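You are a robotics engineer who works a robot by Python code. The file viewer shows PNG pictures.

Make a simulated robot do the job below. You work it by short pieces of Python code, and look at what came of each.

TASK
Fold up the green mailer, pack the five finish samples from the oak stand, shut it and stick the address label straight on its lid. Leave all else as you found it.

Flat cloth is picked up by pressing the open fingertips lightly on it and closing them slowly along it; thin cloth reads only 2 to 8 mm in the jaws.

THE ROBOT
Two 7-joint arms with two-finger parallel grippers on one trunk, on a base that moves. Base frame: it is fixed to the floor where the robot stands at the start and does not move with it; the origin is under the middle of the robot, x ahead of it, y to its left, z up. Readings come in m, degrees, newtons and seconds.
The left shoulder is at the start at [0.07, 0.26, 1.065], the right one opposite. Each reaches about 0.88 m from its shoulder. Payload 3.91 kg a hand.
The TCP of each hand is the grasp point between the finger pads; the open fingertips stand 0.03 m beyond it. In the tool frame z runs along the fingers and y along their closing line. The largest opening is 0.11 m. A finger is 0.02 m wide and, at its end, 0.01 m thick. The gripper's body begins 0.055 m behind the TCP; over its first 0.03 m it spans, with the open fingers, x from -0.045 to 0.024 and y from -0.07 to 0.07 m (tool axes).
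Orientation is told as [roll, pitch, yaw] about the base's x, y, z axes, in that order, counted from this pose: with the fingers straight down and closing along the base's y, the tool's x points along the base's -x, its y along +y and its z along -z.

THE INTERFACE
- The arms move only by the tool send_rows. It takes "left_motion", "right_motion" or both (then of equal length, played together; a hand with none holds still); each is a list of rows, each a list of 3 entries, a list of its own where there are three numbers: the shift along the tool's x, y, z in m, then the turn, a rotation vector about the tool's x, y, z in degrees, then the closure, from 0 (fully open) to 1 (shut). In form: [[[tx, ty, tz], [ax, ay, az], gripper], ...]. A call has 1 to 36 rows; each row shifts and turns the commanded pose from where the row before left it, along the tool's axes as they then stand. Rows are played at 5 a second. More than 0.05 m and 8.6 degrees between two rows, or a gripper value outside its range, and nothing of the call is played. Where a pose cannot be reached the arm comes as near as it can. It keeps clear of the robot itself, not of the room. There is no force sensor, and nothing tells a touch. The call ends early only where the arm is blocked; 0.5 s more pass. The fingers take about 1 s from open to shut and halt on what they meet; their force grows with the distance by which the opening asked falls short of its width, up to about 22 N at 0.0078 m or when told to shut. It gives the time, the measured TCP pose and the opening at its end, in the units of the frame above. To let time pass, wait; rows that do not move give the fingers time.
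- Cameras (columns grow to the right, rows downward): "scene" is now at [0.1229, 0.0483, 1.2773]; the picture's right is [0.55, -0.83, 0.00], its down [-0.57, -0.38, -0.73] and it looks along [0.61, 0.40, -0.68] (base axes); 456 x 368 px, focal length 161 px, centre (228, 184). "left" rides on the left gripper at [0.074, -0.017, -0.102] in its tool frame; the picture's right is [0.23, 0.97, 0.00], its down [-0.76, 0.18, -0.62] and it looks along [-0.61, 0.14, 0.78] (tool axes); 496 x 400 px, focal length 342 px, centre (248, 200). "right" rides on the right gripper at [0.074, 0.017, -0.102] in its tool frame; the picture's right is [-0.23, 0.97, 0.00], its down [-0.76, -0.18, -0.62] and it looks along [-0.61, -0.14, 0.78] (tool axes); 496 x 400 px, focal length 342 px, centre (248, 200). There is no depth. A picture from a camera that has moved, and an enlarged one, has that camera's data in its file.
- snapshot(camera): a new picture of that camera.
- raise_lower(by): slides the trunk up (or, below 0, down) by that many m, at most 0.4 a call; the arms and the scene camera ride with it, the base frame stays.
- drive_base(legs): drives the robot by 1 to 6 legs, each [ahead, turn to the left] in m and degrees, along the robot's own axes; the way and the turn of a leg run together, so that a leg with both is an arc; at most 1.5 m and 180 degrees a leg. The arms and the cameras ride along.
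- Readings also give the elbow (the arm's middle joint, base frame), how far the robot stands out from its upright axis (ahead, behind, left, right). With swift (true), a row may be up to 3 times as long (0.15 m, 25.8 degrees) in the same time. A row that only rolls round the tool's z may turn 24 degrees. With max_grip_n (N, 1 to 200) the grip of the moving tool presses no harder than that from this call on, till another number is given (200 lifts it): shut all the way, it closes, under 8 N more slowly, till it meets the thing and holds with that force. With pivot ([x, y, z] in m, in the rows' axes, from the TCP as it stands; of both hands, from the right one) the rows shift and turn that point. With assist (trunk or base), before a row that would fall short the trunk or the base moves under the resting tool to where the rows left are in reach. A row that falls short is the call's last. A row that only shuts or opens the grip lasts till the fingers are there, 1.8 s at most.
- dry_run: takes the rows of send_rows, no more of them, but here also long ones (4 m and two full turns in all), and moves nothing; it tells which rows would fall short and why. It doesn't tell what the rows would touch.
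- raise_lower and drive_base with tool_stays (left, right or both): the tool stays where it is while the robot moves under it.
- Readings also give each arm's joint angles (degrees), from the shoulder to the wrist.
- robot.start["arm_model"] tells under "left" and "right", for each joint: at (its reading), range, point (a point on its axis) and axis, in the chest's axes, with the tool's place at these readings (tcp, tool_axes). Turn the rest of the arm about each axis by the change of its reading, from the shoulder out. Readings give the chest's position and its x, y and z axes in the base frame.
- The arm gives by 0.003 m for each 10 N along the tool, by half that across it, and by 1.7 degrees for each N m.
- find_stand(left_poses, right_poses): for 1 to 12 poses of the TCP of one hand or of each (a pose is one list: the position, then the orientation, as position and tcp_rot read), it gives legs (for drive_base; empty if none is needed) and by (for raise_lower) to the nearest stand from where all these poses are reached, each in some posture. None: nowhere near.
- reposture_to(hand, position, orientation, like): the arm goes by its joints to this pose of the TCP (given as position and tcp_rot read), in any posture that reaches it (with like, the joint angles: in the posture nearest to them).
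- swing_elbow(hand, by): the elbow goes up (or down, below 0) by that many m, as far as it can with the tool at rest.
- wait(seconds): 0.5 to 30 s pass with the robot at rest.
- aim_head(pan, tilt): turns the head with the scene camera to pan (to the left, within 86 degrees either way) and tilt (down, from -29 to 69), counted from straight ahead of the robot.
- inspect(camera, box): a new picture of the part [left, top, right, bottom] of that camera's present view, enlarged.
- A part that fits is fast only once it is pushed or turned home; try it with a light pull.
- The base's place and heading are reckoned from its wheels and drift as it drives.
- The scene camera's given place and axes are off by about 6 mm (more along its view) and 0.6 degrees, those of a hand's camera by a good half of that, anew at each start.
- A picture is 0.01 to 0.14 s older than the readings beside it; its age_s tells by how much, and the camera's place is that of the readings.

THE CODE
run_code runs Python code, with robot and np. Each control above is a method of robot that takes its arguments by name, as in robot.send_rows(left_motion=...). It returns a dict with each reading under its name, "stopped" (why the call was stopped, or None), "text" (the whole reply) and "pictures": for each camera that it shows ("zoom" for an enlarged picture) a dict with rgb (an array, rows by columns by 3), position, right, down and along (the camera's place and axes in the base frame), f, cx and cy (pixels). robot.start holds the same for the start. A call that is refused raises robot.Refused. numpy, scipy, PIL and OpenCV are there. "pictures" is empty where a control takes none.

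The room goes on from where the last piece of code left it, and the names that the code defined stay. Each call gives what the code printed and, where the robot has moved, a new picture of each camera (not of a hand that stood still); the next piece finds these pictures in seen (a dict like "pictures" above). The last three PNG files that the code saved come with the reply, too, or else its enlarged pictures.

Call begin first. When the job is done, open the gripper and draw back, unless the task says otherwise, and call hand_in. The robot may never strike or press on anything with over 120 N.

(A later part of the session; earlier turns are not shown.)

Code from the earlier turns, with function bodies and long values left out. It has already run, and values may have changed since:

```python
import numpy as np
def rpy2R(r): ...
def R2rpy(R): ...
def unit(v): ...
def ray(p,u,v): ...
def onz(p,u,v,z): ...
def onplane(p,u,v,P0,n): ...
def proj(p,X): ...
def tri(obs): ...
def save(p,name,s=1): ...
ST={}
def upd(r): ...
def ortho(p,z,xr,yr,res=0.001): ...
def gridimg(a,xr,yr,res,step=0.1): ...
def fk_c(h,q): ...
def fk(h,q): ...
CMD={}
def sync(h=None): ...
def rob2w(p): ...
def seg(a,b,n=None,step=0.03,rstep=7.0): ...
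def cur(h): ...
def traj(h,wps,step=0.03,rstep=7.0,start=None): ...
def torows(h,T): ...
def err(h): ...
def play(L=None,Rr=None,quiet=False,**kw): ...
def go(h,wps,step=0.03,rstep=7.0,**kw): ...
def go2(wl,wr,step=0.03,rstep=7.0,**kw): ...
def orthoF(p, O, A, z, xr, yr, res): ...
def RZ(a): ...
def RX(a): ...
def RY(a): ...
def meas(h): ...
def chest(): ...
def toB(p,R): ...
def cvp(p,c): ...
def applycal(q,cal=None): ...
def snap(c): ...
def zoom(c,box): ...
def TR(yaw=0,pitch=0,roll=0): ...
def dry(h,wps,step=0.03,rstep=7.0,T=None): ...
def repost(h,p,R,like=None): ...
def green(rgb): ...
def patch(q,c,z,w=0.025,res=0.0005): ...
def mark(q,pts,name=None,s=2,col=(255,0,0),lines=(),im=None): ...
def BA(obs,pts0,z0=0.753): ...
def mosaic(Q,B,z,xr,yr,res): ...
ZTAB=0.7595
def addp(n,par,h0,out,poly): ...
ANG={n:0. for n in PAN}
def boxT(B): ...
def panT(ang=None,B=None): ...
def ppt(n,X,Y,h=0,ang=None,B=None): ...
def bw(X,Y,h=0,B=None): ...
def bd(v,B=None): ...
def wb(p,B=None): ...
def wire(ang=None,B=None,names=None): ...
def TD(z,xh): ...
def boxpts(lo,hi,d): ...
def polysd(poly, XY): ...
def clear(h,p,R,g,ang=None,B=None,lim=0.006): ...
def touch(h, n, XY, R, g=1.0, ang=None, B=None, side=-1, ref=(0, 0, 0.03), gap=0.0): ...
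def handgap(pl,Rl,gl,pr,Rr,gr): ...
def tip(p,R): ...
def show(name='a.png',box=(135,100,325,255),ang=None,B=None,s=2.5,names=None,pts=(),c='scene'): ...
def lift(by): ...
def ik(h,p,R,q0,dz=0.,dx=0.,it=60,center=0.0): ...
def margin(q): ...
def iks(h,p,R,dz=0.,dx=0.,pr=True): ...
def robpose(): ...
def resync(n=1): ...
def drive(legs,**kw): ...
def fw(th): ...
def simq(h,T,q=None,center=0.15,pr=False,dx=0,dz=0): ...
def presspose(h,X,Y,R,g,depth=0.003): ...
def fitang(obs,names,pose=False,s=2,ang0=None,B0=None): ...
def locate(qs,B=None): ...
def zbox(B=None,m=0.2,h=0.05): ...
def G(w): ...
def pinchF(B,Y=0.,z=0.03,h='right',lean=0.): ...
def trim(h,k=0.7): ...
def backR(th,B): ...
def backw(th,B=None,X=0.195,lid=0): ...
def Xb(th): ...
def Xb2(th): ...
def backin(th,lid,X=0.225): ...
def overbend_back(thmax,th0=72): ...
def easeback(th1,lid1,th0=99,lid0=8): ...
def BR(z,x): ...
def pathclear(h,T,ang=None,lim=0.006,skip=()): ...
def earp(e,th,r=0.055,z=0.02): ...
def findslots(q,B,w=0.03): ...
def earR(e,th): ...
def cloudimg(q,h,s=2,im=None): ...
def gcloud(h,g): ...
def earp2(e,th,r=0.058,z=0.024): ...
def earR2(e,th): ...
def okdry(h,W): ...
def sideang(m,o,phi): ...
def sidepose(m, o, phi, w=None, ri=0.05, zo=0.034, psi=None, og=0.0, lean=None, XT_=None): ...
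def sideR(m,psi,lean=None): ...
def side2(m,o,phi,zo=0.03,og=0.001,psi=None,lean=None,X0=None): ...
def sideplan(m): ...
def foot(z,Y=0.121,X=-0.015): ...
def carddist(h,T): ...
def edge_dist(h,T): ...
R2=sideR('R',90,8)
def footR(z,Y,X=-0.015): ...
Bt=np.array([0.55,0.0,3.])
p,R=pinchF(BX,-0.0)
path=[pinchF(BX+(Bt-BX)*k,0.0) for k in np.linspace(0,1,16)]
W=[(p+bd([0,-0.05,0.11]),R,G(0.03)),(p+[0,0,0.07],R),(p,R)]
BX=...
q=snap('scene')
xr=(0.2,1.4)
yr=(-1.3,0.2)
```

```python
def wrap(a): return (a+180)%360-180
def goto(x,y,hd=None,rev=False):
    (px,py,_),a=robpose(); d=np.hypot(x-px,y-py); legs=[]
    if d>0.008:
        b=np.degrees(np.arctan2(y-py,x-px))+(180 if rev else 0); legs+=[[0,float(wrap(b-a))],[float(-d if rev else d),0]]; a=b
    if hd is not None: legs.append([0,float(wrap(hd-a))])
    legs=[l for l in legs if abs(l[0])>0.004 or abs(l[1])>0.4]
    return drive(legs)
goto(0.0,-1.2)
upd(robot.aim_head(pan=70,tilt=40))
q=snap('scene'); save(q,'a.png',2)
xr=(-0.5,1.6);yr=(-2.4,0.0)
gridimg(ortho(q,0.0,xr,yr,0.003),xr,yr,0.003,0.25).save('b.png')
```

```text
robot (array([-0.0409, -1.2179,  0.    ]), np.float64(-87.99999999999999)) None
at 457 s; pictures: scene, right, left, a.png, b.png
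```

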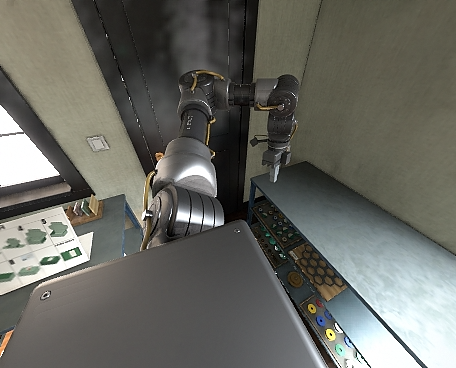

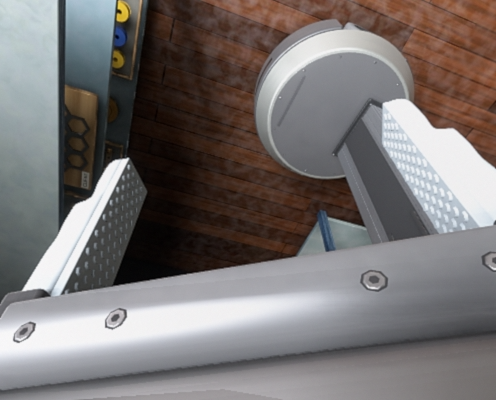

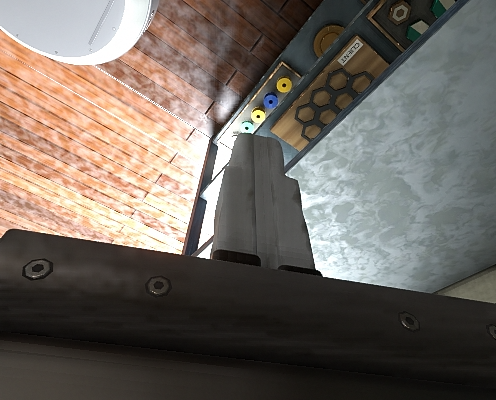

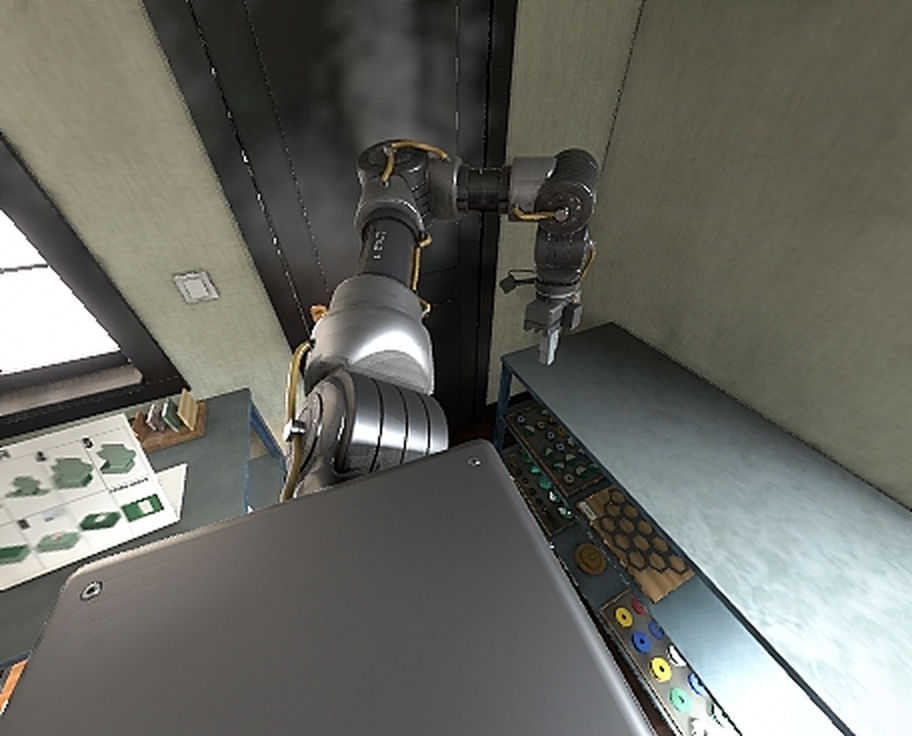

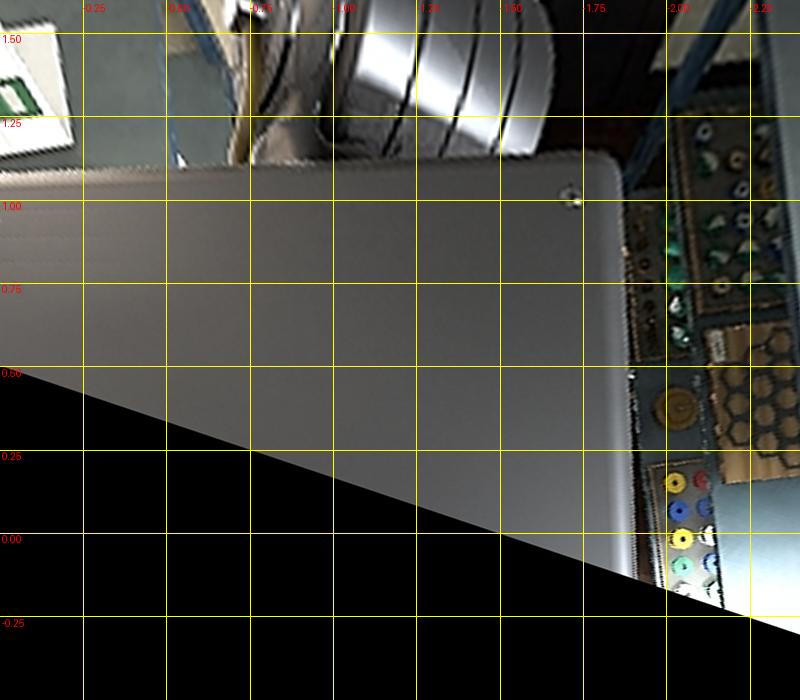

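```python
goto(0.50,-1.28,52)
upd(robot.aim_head(pan=0,tilt=45))
q=snap('scene'); c=proj(q,[1.0,-0.62,0.8]); print(c)
z=zoom('scene',[c[0]-38,c[1]-31,c[0]+38,c[1]+31]); save(z,'a.png',2); zs1=z
z=zoom('scene',[c[0]-110,c[1]-70,c[0]+80,c[1]+85]); save(z,'b.png',2); zs2=z
for h in CMD: print(h,meas(h)[0],fk(h,ST[h+'_joint angles'])[2][3])
```

```text
robot (array([ 0.5012, -1.2608,  0.    ]), np.float64(54.80000000000001)) None
[232.6718 194.3302]
left [ 0.3497 -0.6542  1.2286] [ 0.1194 -0.7623  1.4884]
right [ 1.0022 -1.0583  1.2386] [ 1.0843 -1.285   1.5485]
at 468 s; pictures: scene, right, left, a.png, b.png
```

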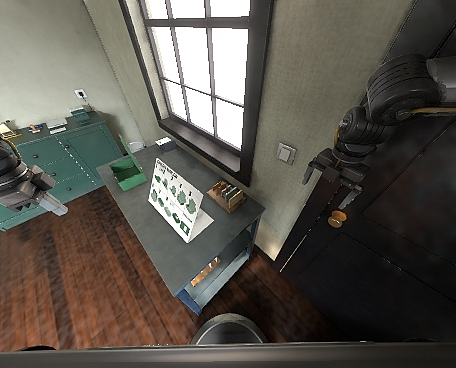

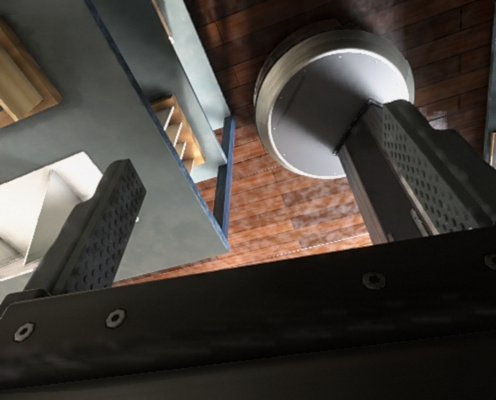

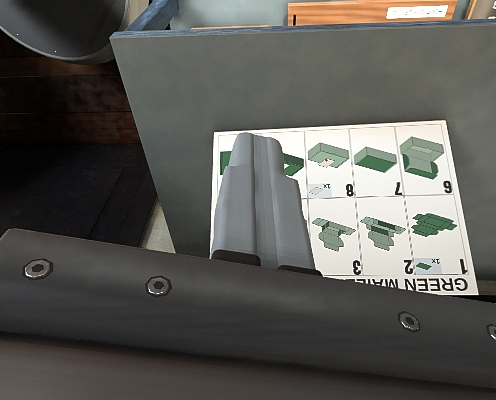

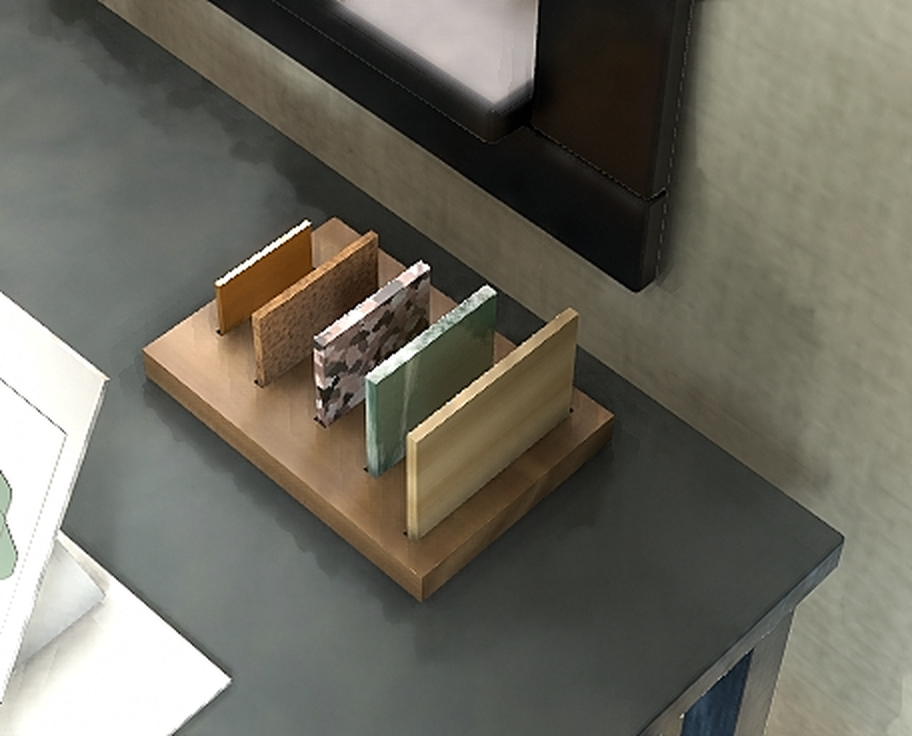

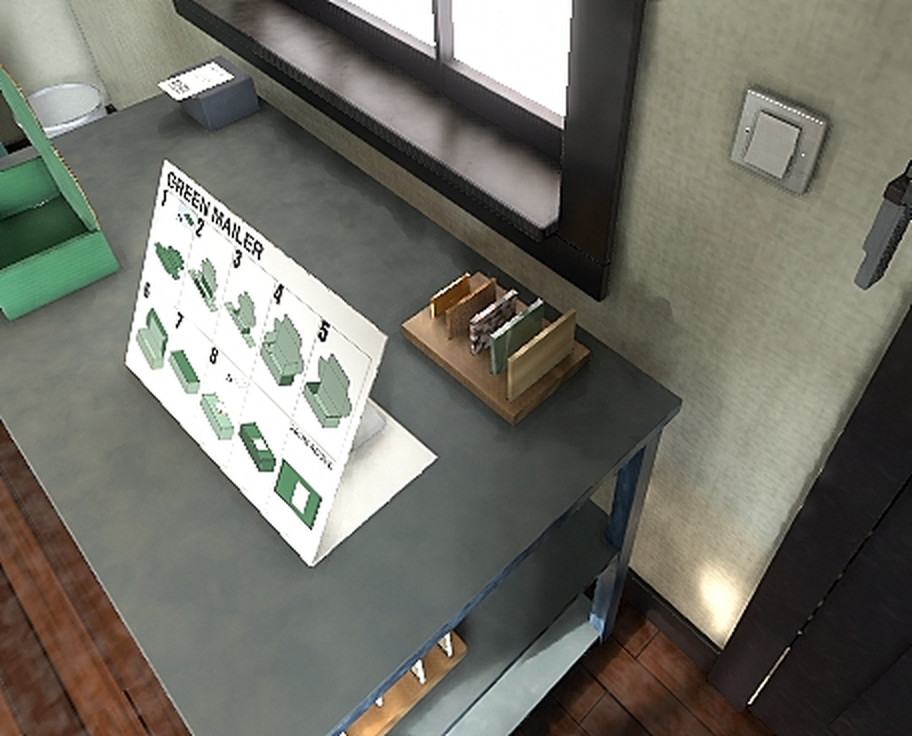

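```python
def P2(q,u,v,z,s=2): return onz(q,u/s,v/s,z)
def above(q,u,v,base,s=2):
    o,d=ray(q,u/s,v/s); t=((base-o)[:2]@d[:2])/(d[:2]@d[:2]); return o+d*t
c1=P2(zs1,423,601,ZTAB); print('stand corner',c1,above(zs1,422,578,c1))
zs=above(zs1,422,578,c1)[2]
for uv in[(613,414),(144,352),(333,217),(422,578)]: print(P2(zs1,*uv,zs))
SMP={'wood':dict(bl=(417,541),br=(572,421),tl=(417,437),tr=(578,315),tl2=(408,431)),
 'marble':dict(bl=(378,477),tl=(377,381),tr=(497,291),tl2=(366,373)),
 'granite':dict(bl=(324,428),tl=(323,343),tr=(431,266),tl2=(313,337)),
 'cork':dict(bl=(263,387),tl=(259,317),tr=(378,235),tl2=(252,312)),
 'brass':dict(bl=(223,335),tl=(219,288),tr=(311,223),tl2=(215,285))}
for n,s in SMP.items():
    b=P2(zs1,*s['bl'],zs); t=above(zs1,*s['tl'],b); tr=P2(zs1,*s['tr'],t[2]); t2=P2(zs1,*s['tl2'],t[2])
    print(n,b,'top z',t[2].round(4),'tr',tr,'len',np.linalg.norm(tr-t).round(4),'thick',np.linalg.norm(t2-t).round(4),'dir',np.degrees(np.arctan2(*(tr-t)[1::-1])).round(1))
print('table back corner',P2(zs2,682,401,ZTAB),P2(zs2,270,108,ZTAB),'card foot',P2(zs2,314,566,ZTAB),P2(zs2,437,457,ZTAB),P2(zs2,126,362,ZTAB))
print('floor at wall',P2(zs2,720,700,0),P2(zs2,640,600,0))
print('card top',tri([(zs2,386/2,335/2),(cvp(seen['left'],'left'),0,0)]) if False else onplane(zs2,386/2,335/2,P2(zs2,314,566,ZTAB),[-0.1,1,0]))
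```

```text
stand corner [ 0.9159 -0.707   0.7595] [ 0.9154 -0.7067  0.7798]
[ 1.0629 -0.6823  0.7798]
[ 0.8805 -0.4919  0.7798]
[ 1.0276 -0.4661  0.7798]
[ 0.9154 -0.7067  0.7798]
wood [ 0.9269 -0.6869  0.7798] top z 0.8643 tr [ 1.0405 -0.6715  0.8643] len 0.1147 thick 0.0057 dir 7.7
marble [ 0.9349 -0.6415  0.7798] top z 0.8575 tr [ 1.0218 -0.6288  0.8575] len 0.0874 thick 0.0077 dir 8.6
granite [ 0.9308 -0.5971  0.7798] top z 0.8486 tr [ 1.0102 -0.5869  0.8486] len 0.0786 thick 0.0067 dir 8.2
cork [ 0.9202 -0.5532  0.7798] top z 0.8368 tr [ 1.0078 -0.5413  0.8368] len 0.0876 thick 0.0053 dir 8.2
brass [ 0.9232 -0.5074  0.7798] top z 0.8184 tr [ 0.9932 -0.4957  0.8184] len 0.0706 thick 0.0033 dir 9.8
table back corner [ 1.1168 -0.8069  0.7595] [0.9726 0.1743 0.7595] card foot [ 0.6259 -0.724   0.7595] [ 0.8115 -0.6875  0.7595] [ 0.5463 -0.3052  0.7595]
floor at wall [ 1.1713 -1.021   0.    ] [ 1.1797 -0.793   0.    ]
card top [ 0.7637 -0.7102  1.0442]
at 468 s; pictures: none, as the robot has not moved
```

```python
SY=9.3
def SD(z,x): return RZ(SY)@TD(z,x)
def sd(v): return RZ(SY)@np.array(v,float)
def walld(P): return float(((np.array([1.135,-0.807])-np.array(P)[...,:2])@sd([1,0,0])[:2]).min())
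print('knob',onplane(q,337,218,[1.135-0.05,-0.807,0],sd([1,0,0])),'switch',onplane(q,286,152,[1.135,-0.807,0],sd([1,0,0])))
for off in(0.03,0.06): print('sill corner',onplane(zs1,246,60,[1.135-off,-0.807,0],sd([1,0,0])))
def Redge(tau): return SD([0,np.cos(np.radians(tau)),-np.sin(np.radians(tau))],[0,0,1])
Rtop=SD([np.sin(np.radians(18)),0,-np.cos(np.radians(18))],[1,0,0])
tests={'wood':(tip([0.985,-0.676,0.845],Rtop),Rtop),'woodup':(tip([0.985,-0.676,0.95],Rtop),Rtop),'marble':(tip([0.977,-0.628,0.815],Redge(15)),Redge(15)),'brass':(tip([0.957,-0.497,0.80],Redge(22)),Redge(22)),'pre':(tip([0.99,-0.75,0.90],Redge(15)),Redge(15))}
_chest=chest
def withbase(x,y,hd,z):
    global chest
    chest=lambda:(np.array([x,y,z]),RZ(hd))
for cfg in[(0.56,-1.22,55,1.15),(0.62,-1.22,60,1.15),(0.62,-1.22,75,1.15),(0.62,-1.22,75,1.3)]:
    withbase(*cfg); print(cfg,'shoulder',walld(np.array([cfg[0],cfg[1],0])+RZ(cfg[2])@[0.07,-0.26,0]))
    for n,(p,R) in tests.items():
        print('  ',n,[(round(margin(o[0])),o[0].round().astype(int).tolist(),round(walld(o[1][3:]),2),round(o[1][3,2],2)) for o in iks('right',p,R,pr=False)[:3]])
chest=_chest
```

```text
knob [ 1.1365 -1.1214  1.0285] switch [ 1.137  -0.8191  1.1753]
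sill corner [ 1.0656 -0.5662  0.9088]
sill corner [ 1.0405 -0.5965  0.9436]
(0.56, -1.22, 55, 1.15) shoulder 0.39921523430646055
   wood [(9, [57, -14, -31, 54, 5, -106, -109], 0.18, np.float64(0.98))]
   woodup []
   marble [(45, [62, 22, -95, 75, 10, -10, -109], 0.09, np.float64(0.98)), (0, [33, -23, 31, 69, -51, -43, 159], 0.13, np.float64(0.87))]
   brass []
   pre [(35, [50, 42, -68, 109, -8, -23, -116], 0.07, np.float64(0.97)), (35, [64, 44, -91, 109, 5, -23, -109], 0.04, np.float64(1.02))]
(0.62, -1.22, 60, 1.15) shoulder 0.3294379564523738
   wood [(7, [98, -16, -124, 45, -76, 13, 23], 0.18, np.float64(1.18)), (1, [52, -13, -31, 66, -3, -114, -98], 0.18, np.float64(0.95))]
   woodup [(6, [111, -17, -130, 50, -76, 28, 24], 0.18, np.float64(1.26))]
   marble [(49, [60, 26, -95, 86, 14, -21, -112], 0.03, np.float64(0.97)), (0, [24, -23, 23, 82, -48, -42, 166], 0.13, np.float64(0.84))]
   brass [(26, [66, 3, -93, 46, -1, -7, -102], 0.12, np.float64(0.99)), (0, [45, -23, 19, 43, -21, -32, 148], 0.13, np.float64(0.92))]
   pre [(25, [60, 45, -91, 119, 11, -35, -115], -0.02, np.float64(1.0)), (25, [49, 44, -74, 119, 2, -34, -118], -0.0, np.float64(0.96))]
(0.62, -1.22, 75, 1.15) shoulder 0.3092022150376205
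   wood [(11, [104, 9, -125, 78, -73, 7, 43], 0.13, np.float64(1.22))]
   woodup [(10, [117, 7, -128, 80, -74, 19, 42], 0.14, np.float64(1.31))]
   marble [(44, [54, 46, -93, 100, 24, -28, -116], -0.01, np.float64(0.98)), (43, [41, 44, -73, 101, 15, -26, -123], 0.01, np.float64(0.94)), (0, [25, -23, 50, 96, -66, -48, 172], 0.13, np.float64(0.83))]
   brass [(51, [64, 28, -92, 72, 4, -21, -101], 0.04, np.float64(1.0)), (3, [37, -20, 36, 70, -29, -46, 148], 0.13, np.float64(0.87))]
   pre [(14, [43, 64, -81, 130, 23, -38, -125], -0.04, np.float64(1.01)), (14, [28, 61, -59, 130, 13, -38, -125], -0.03, np.float64(0.98)), (14, [15, 55, -37, 130, -1, -37, -126], 0.0, np.float64(0.93))]
(0.62, -1.22, 75, 1.3) shoulder 0.3092022150376205
   wood [(12, [82, 8, -115, 60, -72, -10, 32], 0.13, np.float64(1.23)), (11, [36, 5, -34, 73, 20, -104, -108], 0.18, np.float64(1.01))]
   woodup [(11, [98, 9, -123, 74, -73, 2, 41], 0.13, np.float64(1.33))]
   marble [(49, [42, 33, -96, 72, 35, -11, -115], 0.05, np.float64(1.05)), (6, [21, -17, 52, 67, -54, -29, 146], 0.13, np.float64(0.96))]
   brass [(30, [51, 11, -94, 32, 16, 1, -102], 0.13, np.float64(1.06)), (12, [42, -11, 53, 27, -27, -21, 122], 0.13, np.float64(1.03))]
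   pre [(36, [36, 53, -94, 108, 41, -21, -130], -0.01, np.float64(1.1)), (35, [21, 52, -70, 109, 29, -18, -135], 0.01, np.float64(1.06))]
at 468 s; pictures: none, as the robot has not moved
```

```python
RtopL=SD([np.sin(np.radians(10)),0,-np.cos(np.radians(10))],[-1,0,0])
tests={'wood':(tip([0.985,-0.676,0.845],Rtop),Rtop),'woodup':(tip([0.985,-0.676,0.95],Rtop),Rtop),'brasstop':(tip([0.957,-0.50,0.80],Rtop),Rtop),'marble':(tip([0.977,-0.628,0.815],Redge(15)),Redge(15)),'brass':(tip([0.957,-0.497,0.80],Redge(22)),Redge(22)),'pre':(tip([0.99,-0.72,0.90],Redge(15)),Redge(15))}
for cfg in[(0.62,-1.20,40,1.15),(0.66,-1.19,55,1.15),(0.70,-1.19,70,1.15),(0.62,-1.20,20,1.15)]:
    withbase(*cfg); print(cfg,'shoulder',round(walld(np.array([cfg[0],cfg[1],0])+RZ(cfg[2])@[0.07,-0.26,0]),2))
    for n,(p,R) in tests.items():
        print('  ',n,[(round(margin(o[0])),o[0].round().astype(int).tolist(),o[1][3].round(2).tolist()) for o in iks('left',p,R,pr=False)[:2]])
chest=_chest
```

```text
(0.62, -1.2, 40, 1.15) shoulder 0.38
   wood [(21, [96, 28, -105, 93, -63, -6, -56], [0.68, -0.62, 1.18])]
   woodup [(20, [111, 27, -109, 95, -64, 6, -50], [0.67, -0.63, 1.26])]
   brasstop [(24, [87, 32, -100, 58, -60, 5, -92], [0.65, -0.61, 1.13]), (14, [91, -9, 112, 54, 69, -4, 12], [0.81, -0.73, 1.14])]
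   marble []
   brass [(14, [60, 14, -68, 59, -51, -101, -30], [0.72, -0.69, 0.97]), (14, [59, 19, -81, 67, -3, -101, -68], [0.69, -0.68, 0.97])]
   pre []
(0.66, -1.19, 55, 1.15) shoulder 0.3
   wood [(23, [95, 11, -104, 84, -61, -2, -62], [0.67, -0.65, 1.18]), (0, [39, -12, -23, 89, 28, -115, 136], [0.71, -0.83, 0.88])]
   woodup [(22, [109, 10, -107, 87, -62, 10, -56], [0.66, -0.67, 1.27])]
   brasstop [(24, [87, 9, -104, 39, -60, 13, -101], [0.68, -0.66, 1.12]), (12, [53, -11, 4, 54, 24, -94, 115], [0.73, -0.76, 0.95])]
   marble [(0, [60, -5, -94, 66, -9, -115, -59], [0.73, -0.76, 0.96])]
   brass [(22, [60, 0, -93, 52, 32, -93, -100], [0.7, -0.73, 0.96]), (19, [67, -4, -86, 43, -54, -87, -24], [0.73, -0.73, 1.01])]
   pre []
(0.7, -1.19, 70, 1.15) shoulder 0.23
   wood [(19, [94, -4, -103, 72, -61, 2, -72], [0.66, -0.7, 1.17]), (1, [44, -22, -34, 76, 46, -112, 118], [0.72, -0.85, 0.92])]
   woodup [(18, [108, -5, -105, 75, -61, 15, -66], [0.66, -0.72, 1.26])]
   brasstop [(3, [63, -20, 5, 30, 5, -82, 128], [0.71, -0.77, 1.02])]
   marble [(5, [62, -18, -108, 58, 11, -106, -75], [0.72, -0.8, 0.98]), (4, [61, -19, -97, 57, -20, -106, -51], [0.72, -0.8, 0.98])]
   brass [(8, [61, -15, -93, 40, 12, -82, -86], [0.71, -0.79, 0.98]), (8, [64, -15, -93, 40, -9, -82, -66], [0.71, -0.78, 0.99])]
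   pre []
(0.62, -1.2, 20, 1.15) shoulder 0.45
   wood [(17, [98, 58, -106, 115, -67, -13, -46], [0.7, -0.57, 1.17])]
   woodup [(14, [-43, 133, 34, 119, -49, 4, -38], [0.7, -0.61, 1.33]), (13, [119, 57, -114, 117, -71, 1, -41], [0.69, -0.58, 1.25])]
   brasstop [(23, [84, 68, -95, 84, -61, -3, -85], [0.64, -0.56, 1.13]), (2, [34, 13, 35, 90, 10, -113, 123], [0.77, -0.76, 0.86])]
   marble [(0, [25, -23, 9, 88, 78, 5, 155], [0.81, -1.01, 0.85])]
   brass [(7, [35, -16, 31, 85, 62, -6, 148], [0.84, -0.94, 0.86]), (3, [40, 45, -56, 90, -17, -112, -57], [0.7, -0.63, 0.94])]
   pre []
at 468 s; pictures: none, as the robot has not moved
```

```python
def rw(v):
    (x,y,_),a=robpose(); return np.array([x,y,chest()[0][2]])+RZ(a)@np.array(v,float)
def RR(z,x): return RZ(robpose()[1])@TD(z,x)
def armpts(h,q): return fk(h,q)[2]
def simwall(h,T):
    q=np.array(ST[h+'_joint angles'],float); dm=9; mm=99
    for p,R,g in T:
        q,e,pts=ik(h,p,R,q,it=10,center=0.05); dm=min(dm,walld(pts[3:])-0.07,walld(gcloud(h,g)[0][::9]@R.T+p)); mm=min(mm,margin(q))
    return round(dm,3),round(mm),q.round(),pts[3].round(2)
Wr=[(rw([0.40,-0.22,-0.10]),RR([0,0,-1],[0.3,-1,0])),(rw([0.37,-0.08,-0.06]),RR([0,0,-1],[0,-1,0]),0.0)]
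print(simwall('right',traj('right',Wr))); 
if okdry('right',Wr): go('right',Wr); print(ST['stands out'],fk('right',ST['right_joint angles'])[2][3])
for cfg in[(0.59,-1.21,40,1.2),(0.59,-1.21,33,1.2)]:
    withbase(*cfg); print(cfg,'right arm to wall',walld(fk('right',ST['right_joint angles'])[2]),walld(fk('right',ST['right_joint angles'])[0]))
    for tl in(18,28):
        Rt=SD([np.sin(np.radians(tl)),0,-np.cos(np.radians(tl))],[1,0,0])
        for n,P in(('wood',[0.97,-0.677,0.845]),('brass',[0.957,-0.50,0.80]),('brassup',[0.957,-0.50,0.95])):
            print('  ',tl,n,[(round(margin(o[0])),o[0].round().astype(int).tolist(),o[1][3].round(2).tolist(),o[1][4].round(2).tolist()) for o in iks('left',tip(P,Rt),Rt,pr=False)[:1]])
chest=_chest
```

```text
(0.063, 11, array([ 134.,   14., -100.,  124.,  -64.,   35.,  115.]), array([ 0.96, -1.17,  1.63]))
right dry: every row is in reach
right err mm [-1.4  0.7  1.5] deg [0.  0.2 0.2] w 0.1096 q [134.7, 13.8, -100.9, 124.1, -63.7, 35.7, 114.3]
[0.471, 0.284, 0.683, 0.391] [ 0.96   -1.17    1.6335]
(0.59, -1.21, 40, 1.2) right arm to wall 0.14649743776384952 0.24409135884974206
   18 wood [(23, [88, 26, -102, 85, -61, -9, -63], [0.66, -0.63, 1.18], [0.88, -0.68, 1.13])]
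   18 brass [(27, [81, 21, -101, 36, -57, 10, -102], [0.68, -0.65, 1.14], [0.87, -0.53, 1.08])]
   18 brassup [(19, [99, 25, -109, 49, -65, 17, -92], [0.66, -0.64, 1.25], [0.87, -0.54, 1.23])]
   28 wood [(28, [81, 33, -94, 93, -56, -21, -67], [0.62, -0.62, 1.15], [0.84, -0.67, 1.11])]
   28 brass [(36, [77, 32, -93, 54, -48, 2, -99], [0.62, -0.62, 1.12], [0.82, -0.52, 1.06])]
   28 brassup [(25, [95, 36, -98, 64, -59, 6, -89], [0.6, -0.61, 1.22], [0.82, -0.53, 1.21])]
(0.59, -1.21, 33, 1.2) right arm to wall 0.1623790883546404 0.23170517611946137
   18 wood [(22, [88, 37, -102, 94, -62, -12, -59], [0.67, -0.61, 1.18], [0.89, -0.68, 1.13])]
   18 brass [(27, [80, 37, -97, 53, -57, 3, -96], [0.66, -0.61, 1.14], [0.87, -0.52, 1.08])]
   18 brassup [(18, [101, 39, -108, 63, -66, 12, -87], [0.65, -0.6, 1.25], [0.87, -0.53, 1.23])]
   28 wood [(28, [81, 43, -94, 101, -56, -23, -63], [0.62, -0.6, 1.15], [0.84, -0.67, 1.11])]
   28 brass [(37, [75, 45, -91, 66, -47, -2, -95], [0.61, -0.6, 1.13], [0.82, -0.52, 1.06])]
   28 brassup [(25, [95, 48, -97, 75, -59, 3, -86], [0.59, -0.58, 1.22], [0.82, -0.53, 1.21])]
at 471 s; pictures: scene, right
```

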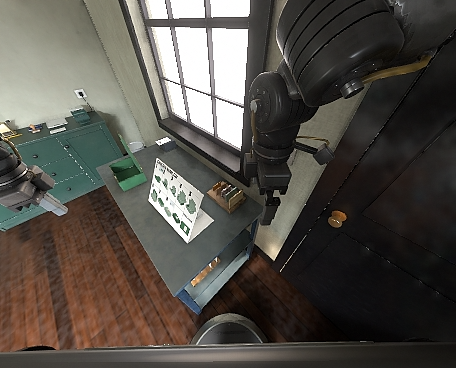

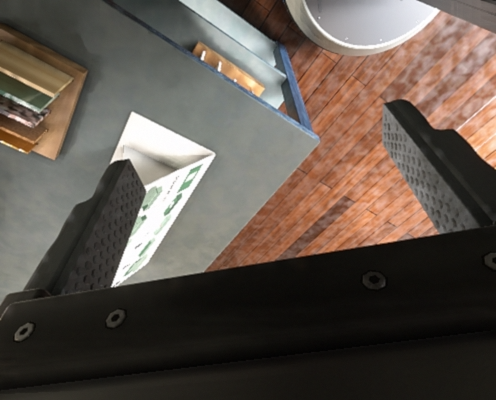

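```python
f1=P2(zs2,314,566,ZTAB);f2=P2(zs2,126,362,ZTAB); nn=unit(f2-f1)
CT1=onplane(zs2,386/2,335/2,f1,nn);CT2=onplane(zs2,165/2,160/2,f2,nn); print(CT1,CT2)
def segdist(a,b,c,d):
    t=np.linspace(0,1,25)[:,None]; A=a+(b-a)*t;B=c+(d-c)*t
    return np.linalg.norm(A[:,None]-B[None],axis=-1).min()
def cardclear(pts): return min(segdist(pts[i],pts[j],CT1,CT2) for i,j in((1,3),(3,4),(4,5),(5,6)))
for cfg in[(0.56,-1.21,33,1.2),(0.56,-1.21,33,1.28),(0.58,-1.20,28,1.28),(0.58,-1.20,28,1.35)]:
    withbase(*cfg); print(cfg,'right arm to wall',round(walld(fk('right',ST['right_joint angles'])[2]),3))
    for tl in(8,18):
        Rt=SD([np.sin(np.radians(tl)),0,-np.cos(np.radians(tl))],[1,0,0]); row=[]
        for n,P in(('wood',[0.97,-0.677,0.845]),('cork',[0.957,-0.545,0.82]),('brass',[0.957,-0.50,0.803])):
            q_,e,pts=ik('left',tip(P,Rt),Rt,[88,26,-102,85,-61,-9,-63],center=0.1)
            row.append((n,round(e,3),round(margin(q_)),round(q_[3]),round(cardclear(pts),3)))
        print('  ',tl,row)
chest=_chest
```

```text
[ 0.7693 -0.6967  1.0278] [ 0.6949 -0.2769  1.0194]
(0.56, -1.21, 33, 1.2) right arm to wall 0.192
   8 [('wood', np.float64(0.0), 18, 76, np.float64(0.153)), ('cork', np.float64(0.0), 18, 43, np.float64(0.126)), ('brass', np.float64(0.0), 13, 22, np.float64(0.103))]
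   18 [('wood', np.float64(0.0), 22, 87, np.float64(0.127)), ('cork', np.float64(0.0), 26, 61, np.float64(0.104)), ('brass', np.float64(0.0), 28, 44, np.float64(0.093))]
(0.56, -1.21, 33, 1.28) right arm to wall 0.192
   8 [('wood', np.float64(0.0), 21, 67, np.float64(0.16)), ('cork', np.float64(0.0), 24, 26, np.float64(0.14)), ('brass', np.float64(0.008), 0, 8, np.float64(0.096))]
   18 [('wood', np.float64(0.0), 28, 79, np.float64(0.133)), ('cork', np.float64(0.0), 33, 51, np.float64(0.115)), ('brass', np.float64(0.0), 24, 26, np.float64(0.107))]
(0.58, -1.2, 28, 1.28) right arm to wall 0.186
   8 [('wood', np.float64(0.0), 21, 82, np.float64(0.166)), ('cork', np.float64(0.0), 24, 54, np.float64(0.145)), ('brass', np.float64(0.0), 26, 31, np.float64(0.135))]
   18 [('wood', np.float64(0.0), 27, 91, np.float64(0.137)), ('cork', np.float64(0.0), 34, 68, np.float64(0.117)), ('brass', np.float64(0.0), 36, 53, np.float64(0.108))]
(0.58, -1.2, 28, 1.35) right arm to wall 0.186
   8 [('wood', np.float64(0.0), 25, 72, np.float64(0.173)), ('cork', np.float64(0.0), 30, 39, np.float64(0.158)), ('brass', np.float64(0.0), 8, 16, np.float64(0.134))]
   18 [('wood', np.float64(0.0), 35, 83, np.float64(0.137)), ('cork', np.float64(0.0), 41, 56, np.float64(0.126)), ('brass', np.float64(0.0), 34, 36, np.float64(0.12))]
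at 471 s; pictures: none, as the robot has not moved
```

```python
goto(0.58,-1.215,None)
lift(-0.09)
upd(robot.aim_head(pan=25,tilt=48))
def Rpick(tl=8): return SD([np.sin(np.radians(tl)),0,-np.cos(np.radians(tl))],[-1,0,0])
W=[([0.80,-0.62,1.16],RZ(-20)@Rpick(),0.0),(tip([0.94,-0.62,1.0],Rpick()),Rpick())]
def simcard(h,T):
    q=np.array(ST[h+'_joint angles'],float); dm=9; mm=99; dh=9
    for p,R,g in T:
        q,e,pts=ik(h,p,R,q,it=10,center=0.05); dm=min(dm,cardclear(pts)); mm=min(mm,margin(q))
        X=gcloud(h,g)[0][::9]@R.T+p
        t=np.linspace(0,1,15)[:,None]; C=np.vstack([(CT1+(CT2-CT1)*t)*(1-k)+k*(f1+(f2-f1)*t) for k in(0,.15,.3,.5,.7)])
        dh=min(dh,np.linalg.norm(X[:,None]-C[None],axis=-1).min())
    return round(dm,3),round(dh,3),round(mm),q.round()
T=traj('left',W); print(simcard('left',T),simwall('left',T),handgap(*T[-1],*cur('right')),ST['stands out'])
if okdry('left',W):
    go('left',W); print(trim('left'))
    v1=snap('left'); save(v1,'a.png',2)
    q=snap('scene'); c=proj(q,[0.97,-0.59,0.8]); v0=zoom('scene',[c[0]-42,c[1]-34,c[0]+42,c[1]+34]); save(v0,'b.png',2)
```

```text
robot (array([ 0.5836, -1.215 ,  0.    ]), np.float64(30.30000000000001)) None
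left (array([-0.0035, -0.0021,  0.0013]), array([ 0.1684, -0.1063, -0.0815]))
right (array([-0.0016, -0.0025,  0.0009]), array([ 0.102 , -0.1721, -0.1007]))
[1.9241, 0.5301, 1.2852] None
(np.float64(0.209), np.float64(0.09), 3, array([ 107.,   37., -122.,   86.,  -62.,   11.,  119.])) (0.115, 3, array([ 107.,   37., -122.,   86.,  -62.,   11.,  119.]), array([ 0.67, -0.62,  1.36])) (365, 'wrist', 'bulge') [0.471, 0.284, 0.682, 0.392]
left dry: every row is in reach
left err mm [-1.6 -2.3  1.2] deg [-0.1 -0.1  0.2] w 0.1098 q [108.7, 36.8, -124.5, 87.6, -60.2, 11.9, 120.3]
[-1.1 -2.1  0.8]
at 481 s; pictures: scene, right, left, a.png, b.png
```

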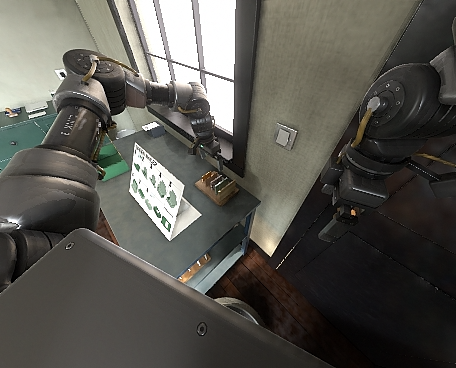

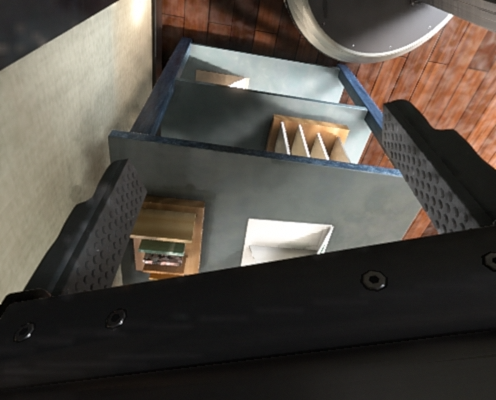

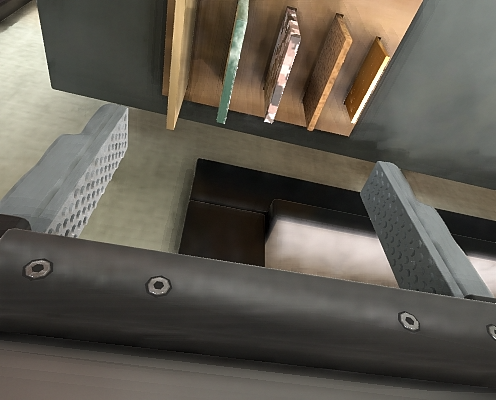

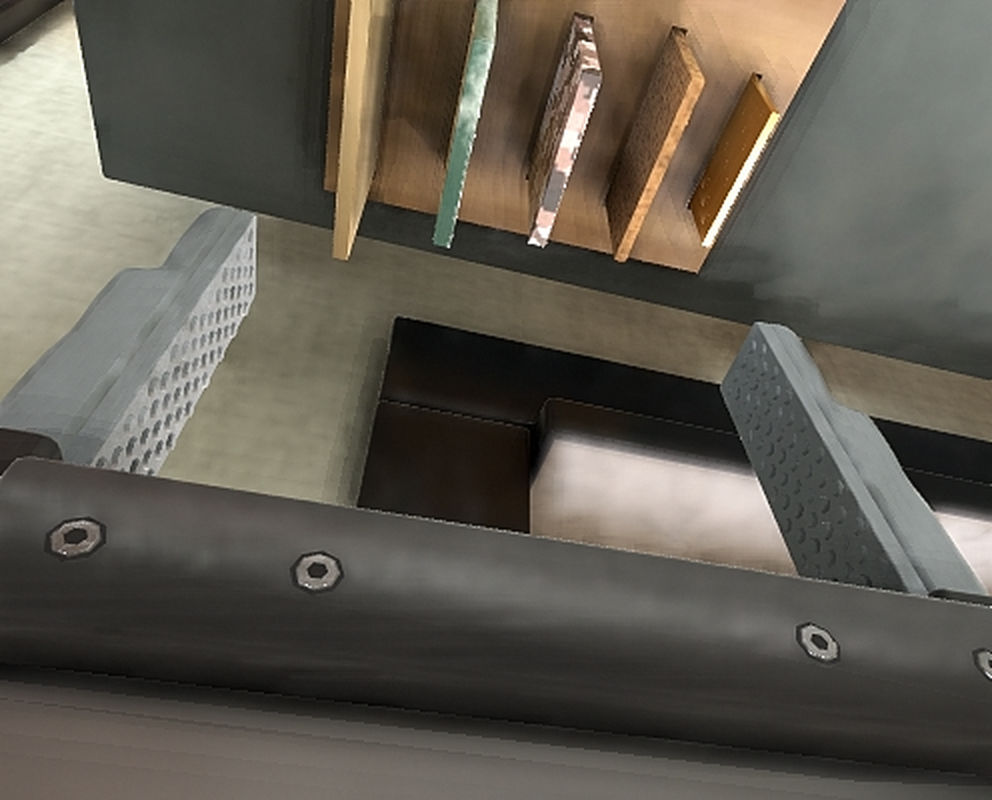

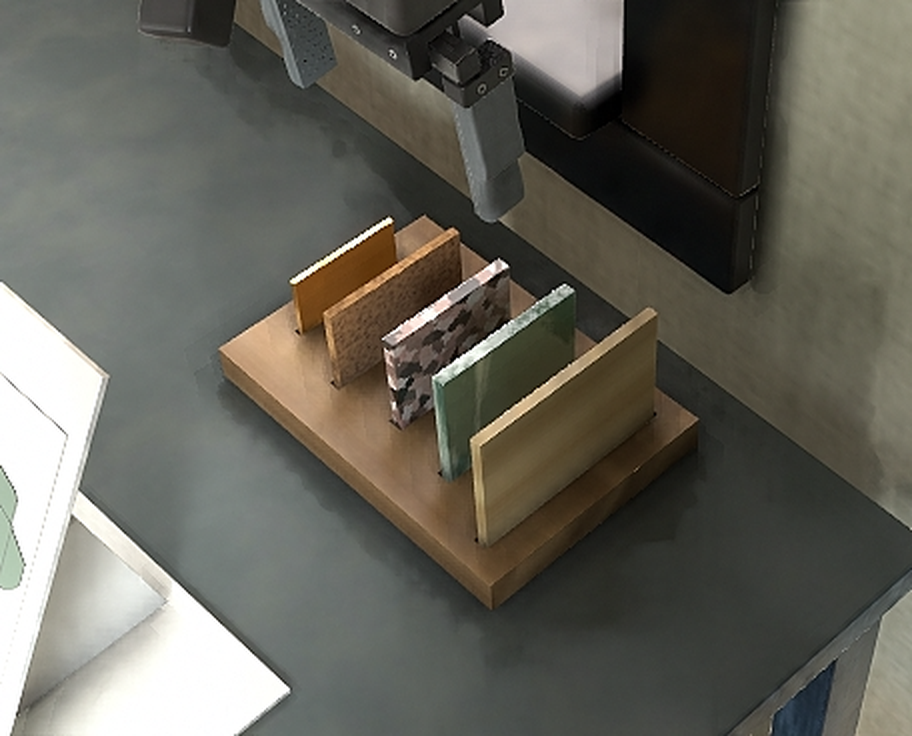

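```python
PV=tip([0.885,-0.625,0.99],Rpick(2))
W=[(PV,Rpick(2))]; print(simcard('left',traj('left',W)))
go('left',W); upd(robot.wait(seconds=0.5))
v2=zoom('left',[130,10,430,252]); save(v2,'a.png',2)
```

```text
(np.float64(0.176), np.float64(0.088), 19, array([ 109.,   40., -125.,   93.,  -65.,   12.,  120.]))
left err mm [-0.6  0.1  0.4] deg [ 0.2  0.1 -0.1] w 0.1098 q [107.9, 40.7, -123.4, 93.1, -66.2, 11.2, 120.0]
at 482 s; pictures: scene, left, a.png
```

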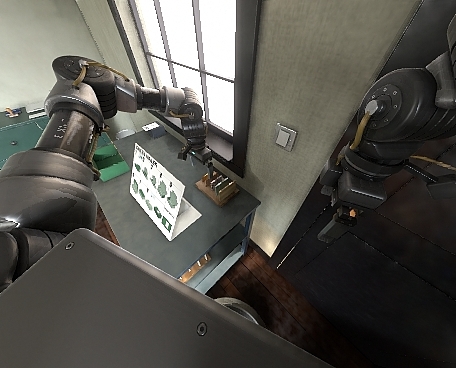

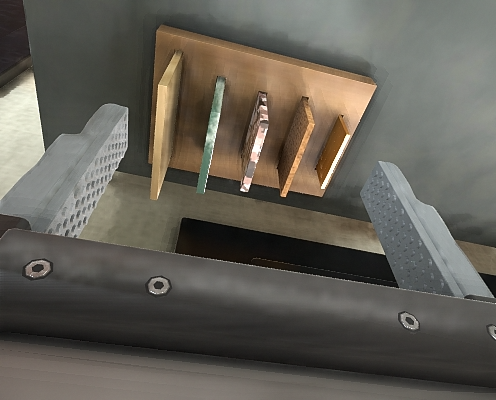

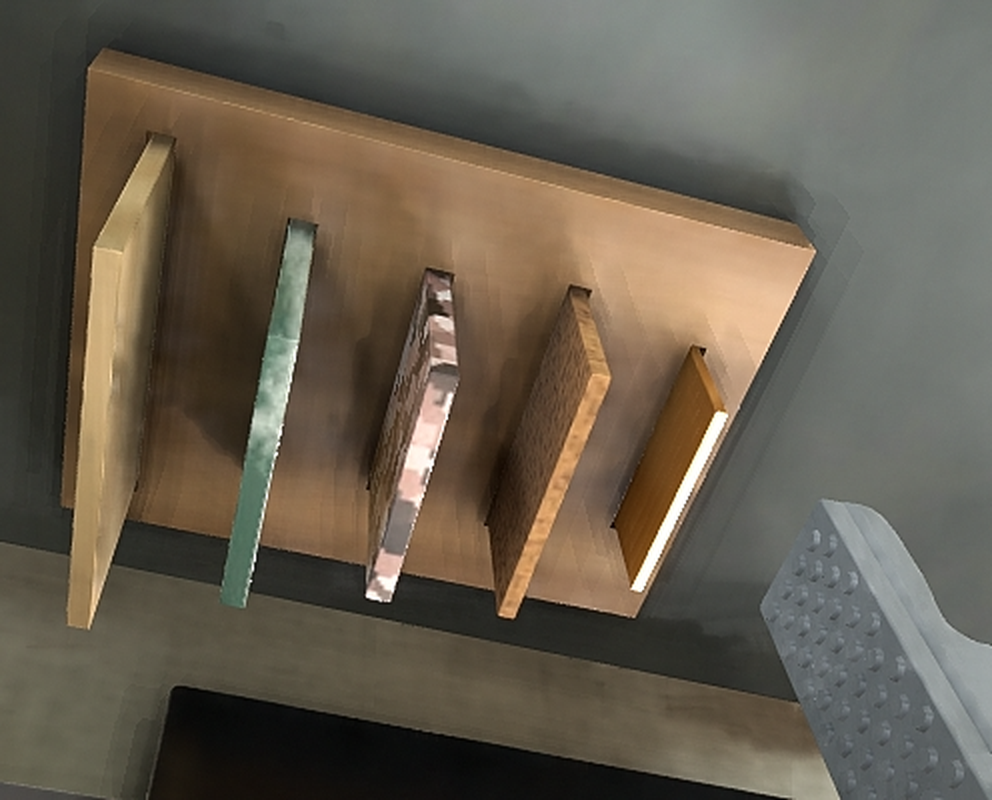

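```python
def tri2(qa,a,qb,b,s=2): return tri([(qa,a[0]/s,a[1]/s),(qb,b[0]/s,b[1]/s)])
SC=[]
for a,b in[((492,587),(88,67)),((219,352),(817,251)),((425,214),(636,617)),((698,420),(62,506))]:
    X,e=tri2(v0,a,v2,b); print('stand',X,e,P2(v2,*b,0.7795)); SC.append(P2(v2,*b,0.7795))
SC=np.array(SC)
D={'wood':(((477,440),(107,249)),((653,311),(78,627)),(93,247),(122,252)),'marble':(((439,379),(283,339)),((570,288),(232,605)),(268,336),(298,342)),
'granite':(((389,341),(443,376)),((504,262),(378,600)),(428,373),(459,379)),'cork':(((327,314),(599,376)),((456,232),(506,617)),(589,374),(610,378)),'brass':(((292,282),(720,413)),((391,219),(637,590)),(714,411),(727,414))}
TILE={}
for n,(ne,fa,t1,t2) in D.items():
    A,ea=tri2(v0,ne[0],v2,ne[1]);Bq,eb=tri2(v0,fa[0],v2,fa[1]); z=(A[2]+Bq[2])/2
    A2=P2(v2,*ne[1],z);B2=P2(v2,*fa[1],z); th=np.linalg.norm(P2(v2,*t1,z)-P2(v2,*t2,z))
    TILE[n]=dict(c=(A2+B2)/2,L=np.linalg.norm(B2-A2),th=th,yaw=np.degrees(np.arctan2(*(B2-A2)[1::-1])))
    print(n,A,Bq,ea,eb,{k:np.round(v,4) for k,v in TILE[n].items()})
print('sill',tri2(v0,(580,136),v1,(548,399)),tri2(v0,(735,294),v1,(397,318)))
print('wall/table corner',P2(v1,103,176,ZTAB))
```

```text
stand [ 0.9166 -0.7062  0.7783] [0.0002, 0.0002] [ 0.9165 -0.706   0.7795]
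stand [ 0.8832 -0.4848  0.772 ] [0.0007, 0.0007] [ 0.8823 -0.4886  0.7795]
stand [ 1.0294 -0.4659  0.7799] [0.0004, 0.0004] [ 1.0293 -0.4659  0.7795]
stand [ 1.0634 -0.6823  0.7794] [0.0005, 0.0005] [ 1.0638 -0.6822  0.7795]
wood [ 0.9283 -0.6819  0.8594] [ 1.0453 -0.6632  0.8583] [0.0, 0.0] [0.0005, 0.0005] {'c': array([ 0.987 , -0.6725,  0.8589]), 'L': np.float64(0.1186), 'th': np.float64(0.0067), 'yaw': np.float64(9.1795)}
marble [ 0.9363 -0.6361  0.8543] [ 1.0238 -0.6223  0.8532] [0.0, 0.0] [0.0004, 0.0004] {'c': array([ 0.9801, -0.6291,  0.8538]), 'L': np.float64(0.0883), 'th': np.float64(0.0076), 'yaw': np.float64(9.0004)}
granite [ 0.9341 -0.5925  0.8445] [ 1.0117 -0.5799  0.8443] [0.0004, 0.0004] [0.0003, 0.0003] {'c': array([ 0.9733, -0.5861,  0.8444]), 'L': np.float64(0.0783), 'th': np.float64(0.0085), 'yaw': np.float64(9.2832)}
cork [ 0.9215 -0.551   0.8362] [ 1.01   -0.5357  0.8328] [0.0004, 0.0004] [0.0008, 0.0008] {'c': array([ 0.9662, -0.5431,  0.8345]), 'L': np.float64(0.0883), 'th': np.float64(0.0061), 'yaw': np.float64(9.3594)}
brass [ 0.924  -0.5066  0.8213] [ 0.9929 -0.4942  0.8191] [0.0007, 0.0007] [0.0003, 0.0003] {'c': array([ 0.9589, -0.5003,  0.8202]), 'L': np.float64(0.0683), 'th': np.float64(0.0042), 'yaw': np.float64(9.5184)}
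sill (array([ 1.092 , -0.5355,  0.8576]), [0.0001, 0.0001]) (array([ 1.1398, -0.6193,  0.7753]), [0.0004, 0.0004])
wall/table corner [ 1.1222 -0.8043  0.7595]
at 482 s; pictures: none, as the robot has not moved
```

```python
for n,H in dict(wood=0.093,marble=0.088,granite=0.078,cork=0.068,brass=0.054).items(): TILE[n]['H']=H
def tilebox(n,P,R):
    t=TILE[n]; V=np.array([[x,y,z] for x in(-t['L']/2,t['L']/2) for y in(-t['th']/2,t['th']/2) for z in(0,-t['H'])])@R.T+P
    return [[V[i],V[j]] for i in range(8) for j in range(i+1,8) if bin(i^j).count('1')==1]
def pickpose(n,off=0.,ov=0.02,tl=6):
    R=Rpick(tl); return tip(TILE[n]['c']+sd([off,0,-ov]),R),R
n='wood'; p,R=pickpose(n,-0.028)
W=[(p+[0,0,0.06],R,G(0.03)),(p+[0,0,0.028],)]
print(simcard('left',traj('left',W+[(p,)])))
if okdry('left',W+[(p,)]):
    go('left',W); print(trim('left')); go('left',[(p+[0,0,0.027],)])
    v=snap('left'); mark(v,[],'a.png',2,lines=tilebox(n,TILE[n]['c'],RZ(SY)))
```

```text
(np.float64(0.168), np.float64(0.066), 20, array([  86.,   29., -119.,   78.,  -54.,    0.,  120.]))
left dry: every row is in reach
left err mm [-1.1 -0.9  0.1] deg [ 0.3 -0.1  0. ] w 0.0296 q [92.1, 28.8, -123.3, 82.1, -53.2, 2.4, 123.7]
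[-1.7 -1.   0.5]
left err mm [-0.5  1.  -2.3] deg [ 0.1 -0.   0. ] w 0.0296 q [91.8, 28.5, -123.3, 81.5, -53.1, 2.5, 123.5]
at 484 s; pictures: scene, left, a.png
```

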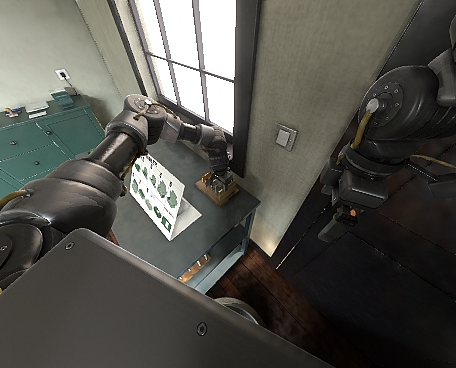

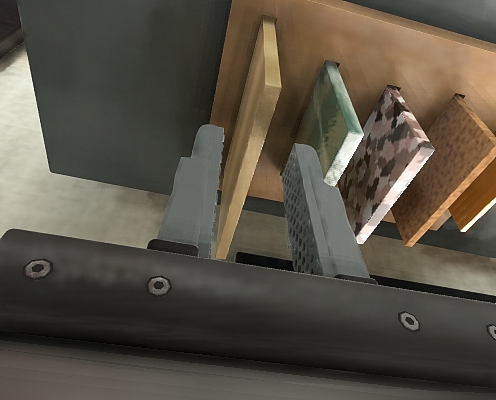

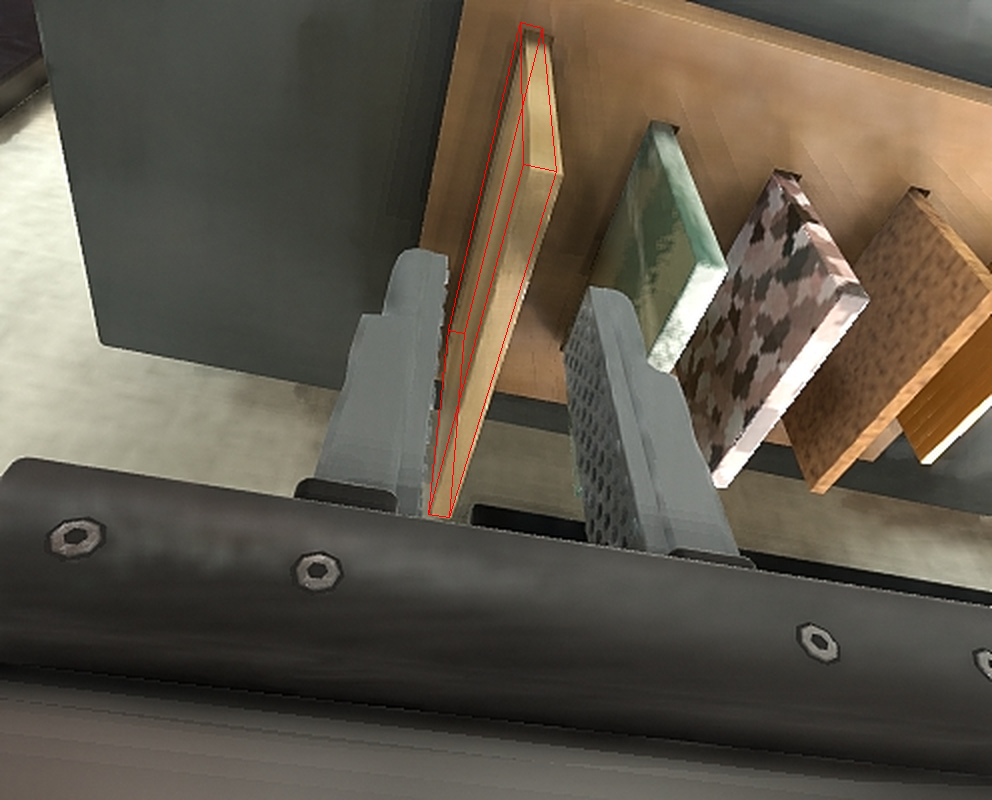

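```python
HELD={}
def grab(n,p,R):
    go('left',[(p,R,None,4)],quiet=True)
    go('left',[(None,None,G(TILE[n]['th']+0.004),3),(None,None,1.0,3)])
    pm,Rm=meas('left')
    HELD['left']=(n,R.T@(TILE[n]['c']-p),R.T@RZ(SY))
    go('left',[(p+[0,0,0.02],None,None,6),(p+[0,0,0.13],None,None,6)])
def heldpose(h,p=None,R=None):
    if p is None: p,R=meas(h)
    n,t,Q=HELD[h]; return n,p+R@t,R@Q
grab(n,p,R)
v=snap('left'); mark(v,[],'a.png',2,lines=tilebox(*heldpose('left')))
q=snap('scene'); c=proj(q,[0.97,-0.62,0.87]); v=zoom('scene',[c[0]-42,c[1]-34,c[0]+42,c[1]+34]); mark(v,SC,'b.png',2,lines=tilebox(*heldpose('left')))
```

```text
left err mm [-1.1  2.4  0.9] deg [-0.2  0.3 -0.1] w 0.0069 q [88.6, 27.7, -123.3, 78.2, -51.4, 2.5, 121.6]
left err mm [-2.6  1.  -1. ] deg [-0.1  0.3 -0.1] w 0.0069 q [101.6, 31.4, -118.5, 87.8, -63.2, 7.5, 125.5]
at 495 s; pictures: scene, left, a.png, b.png
```

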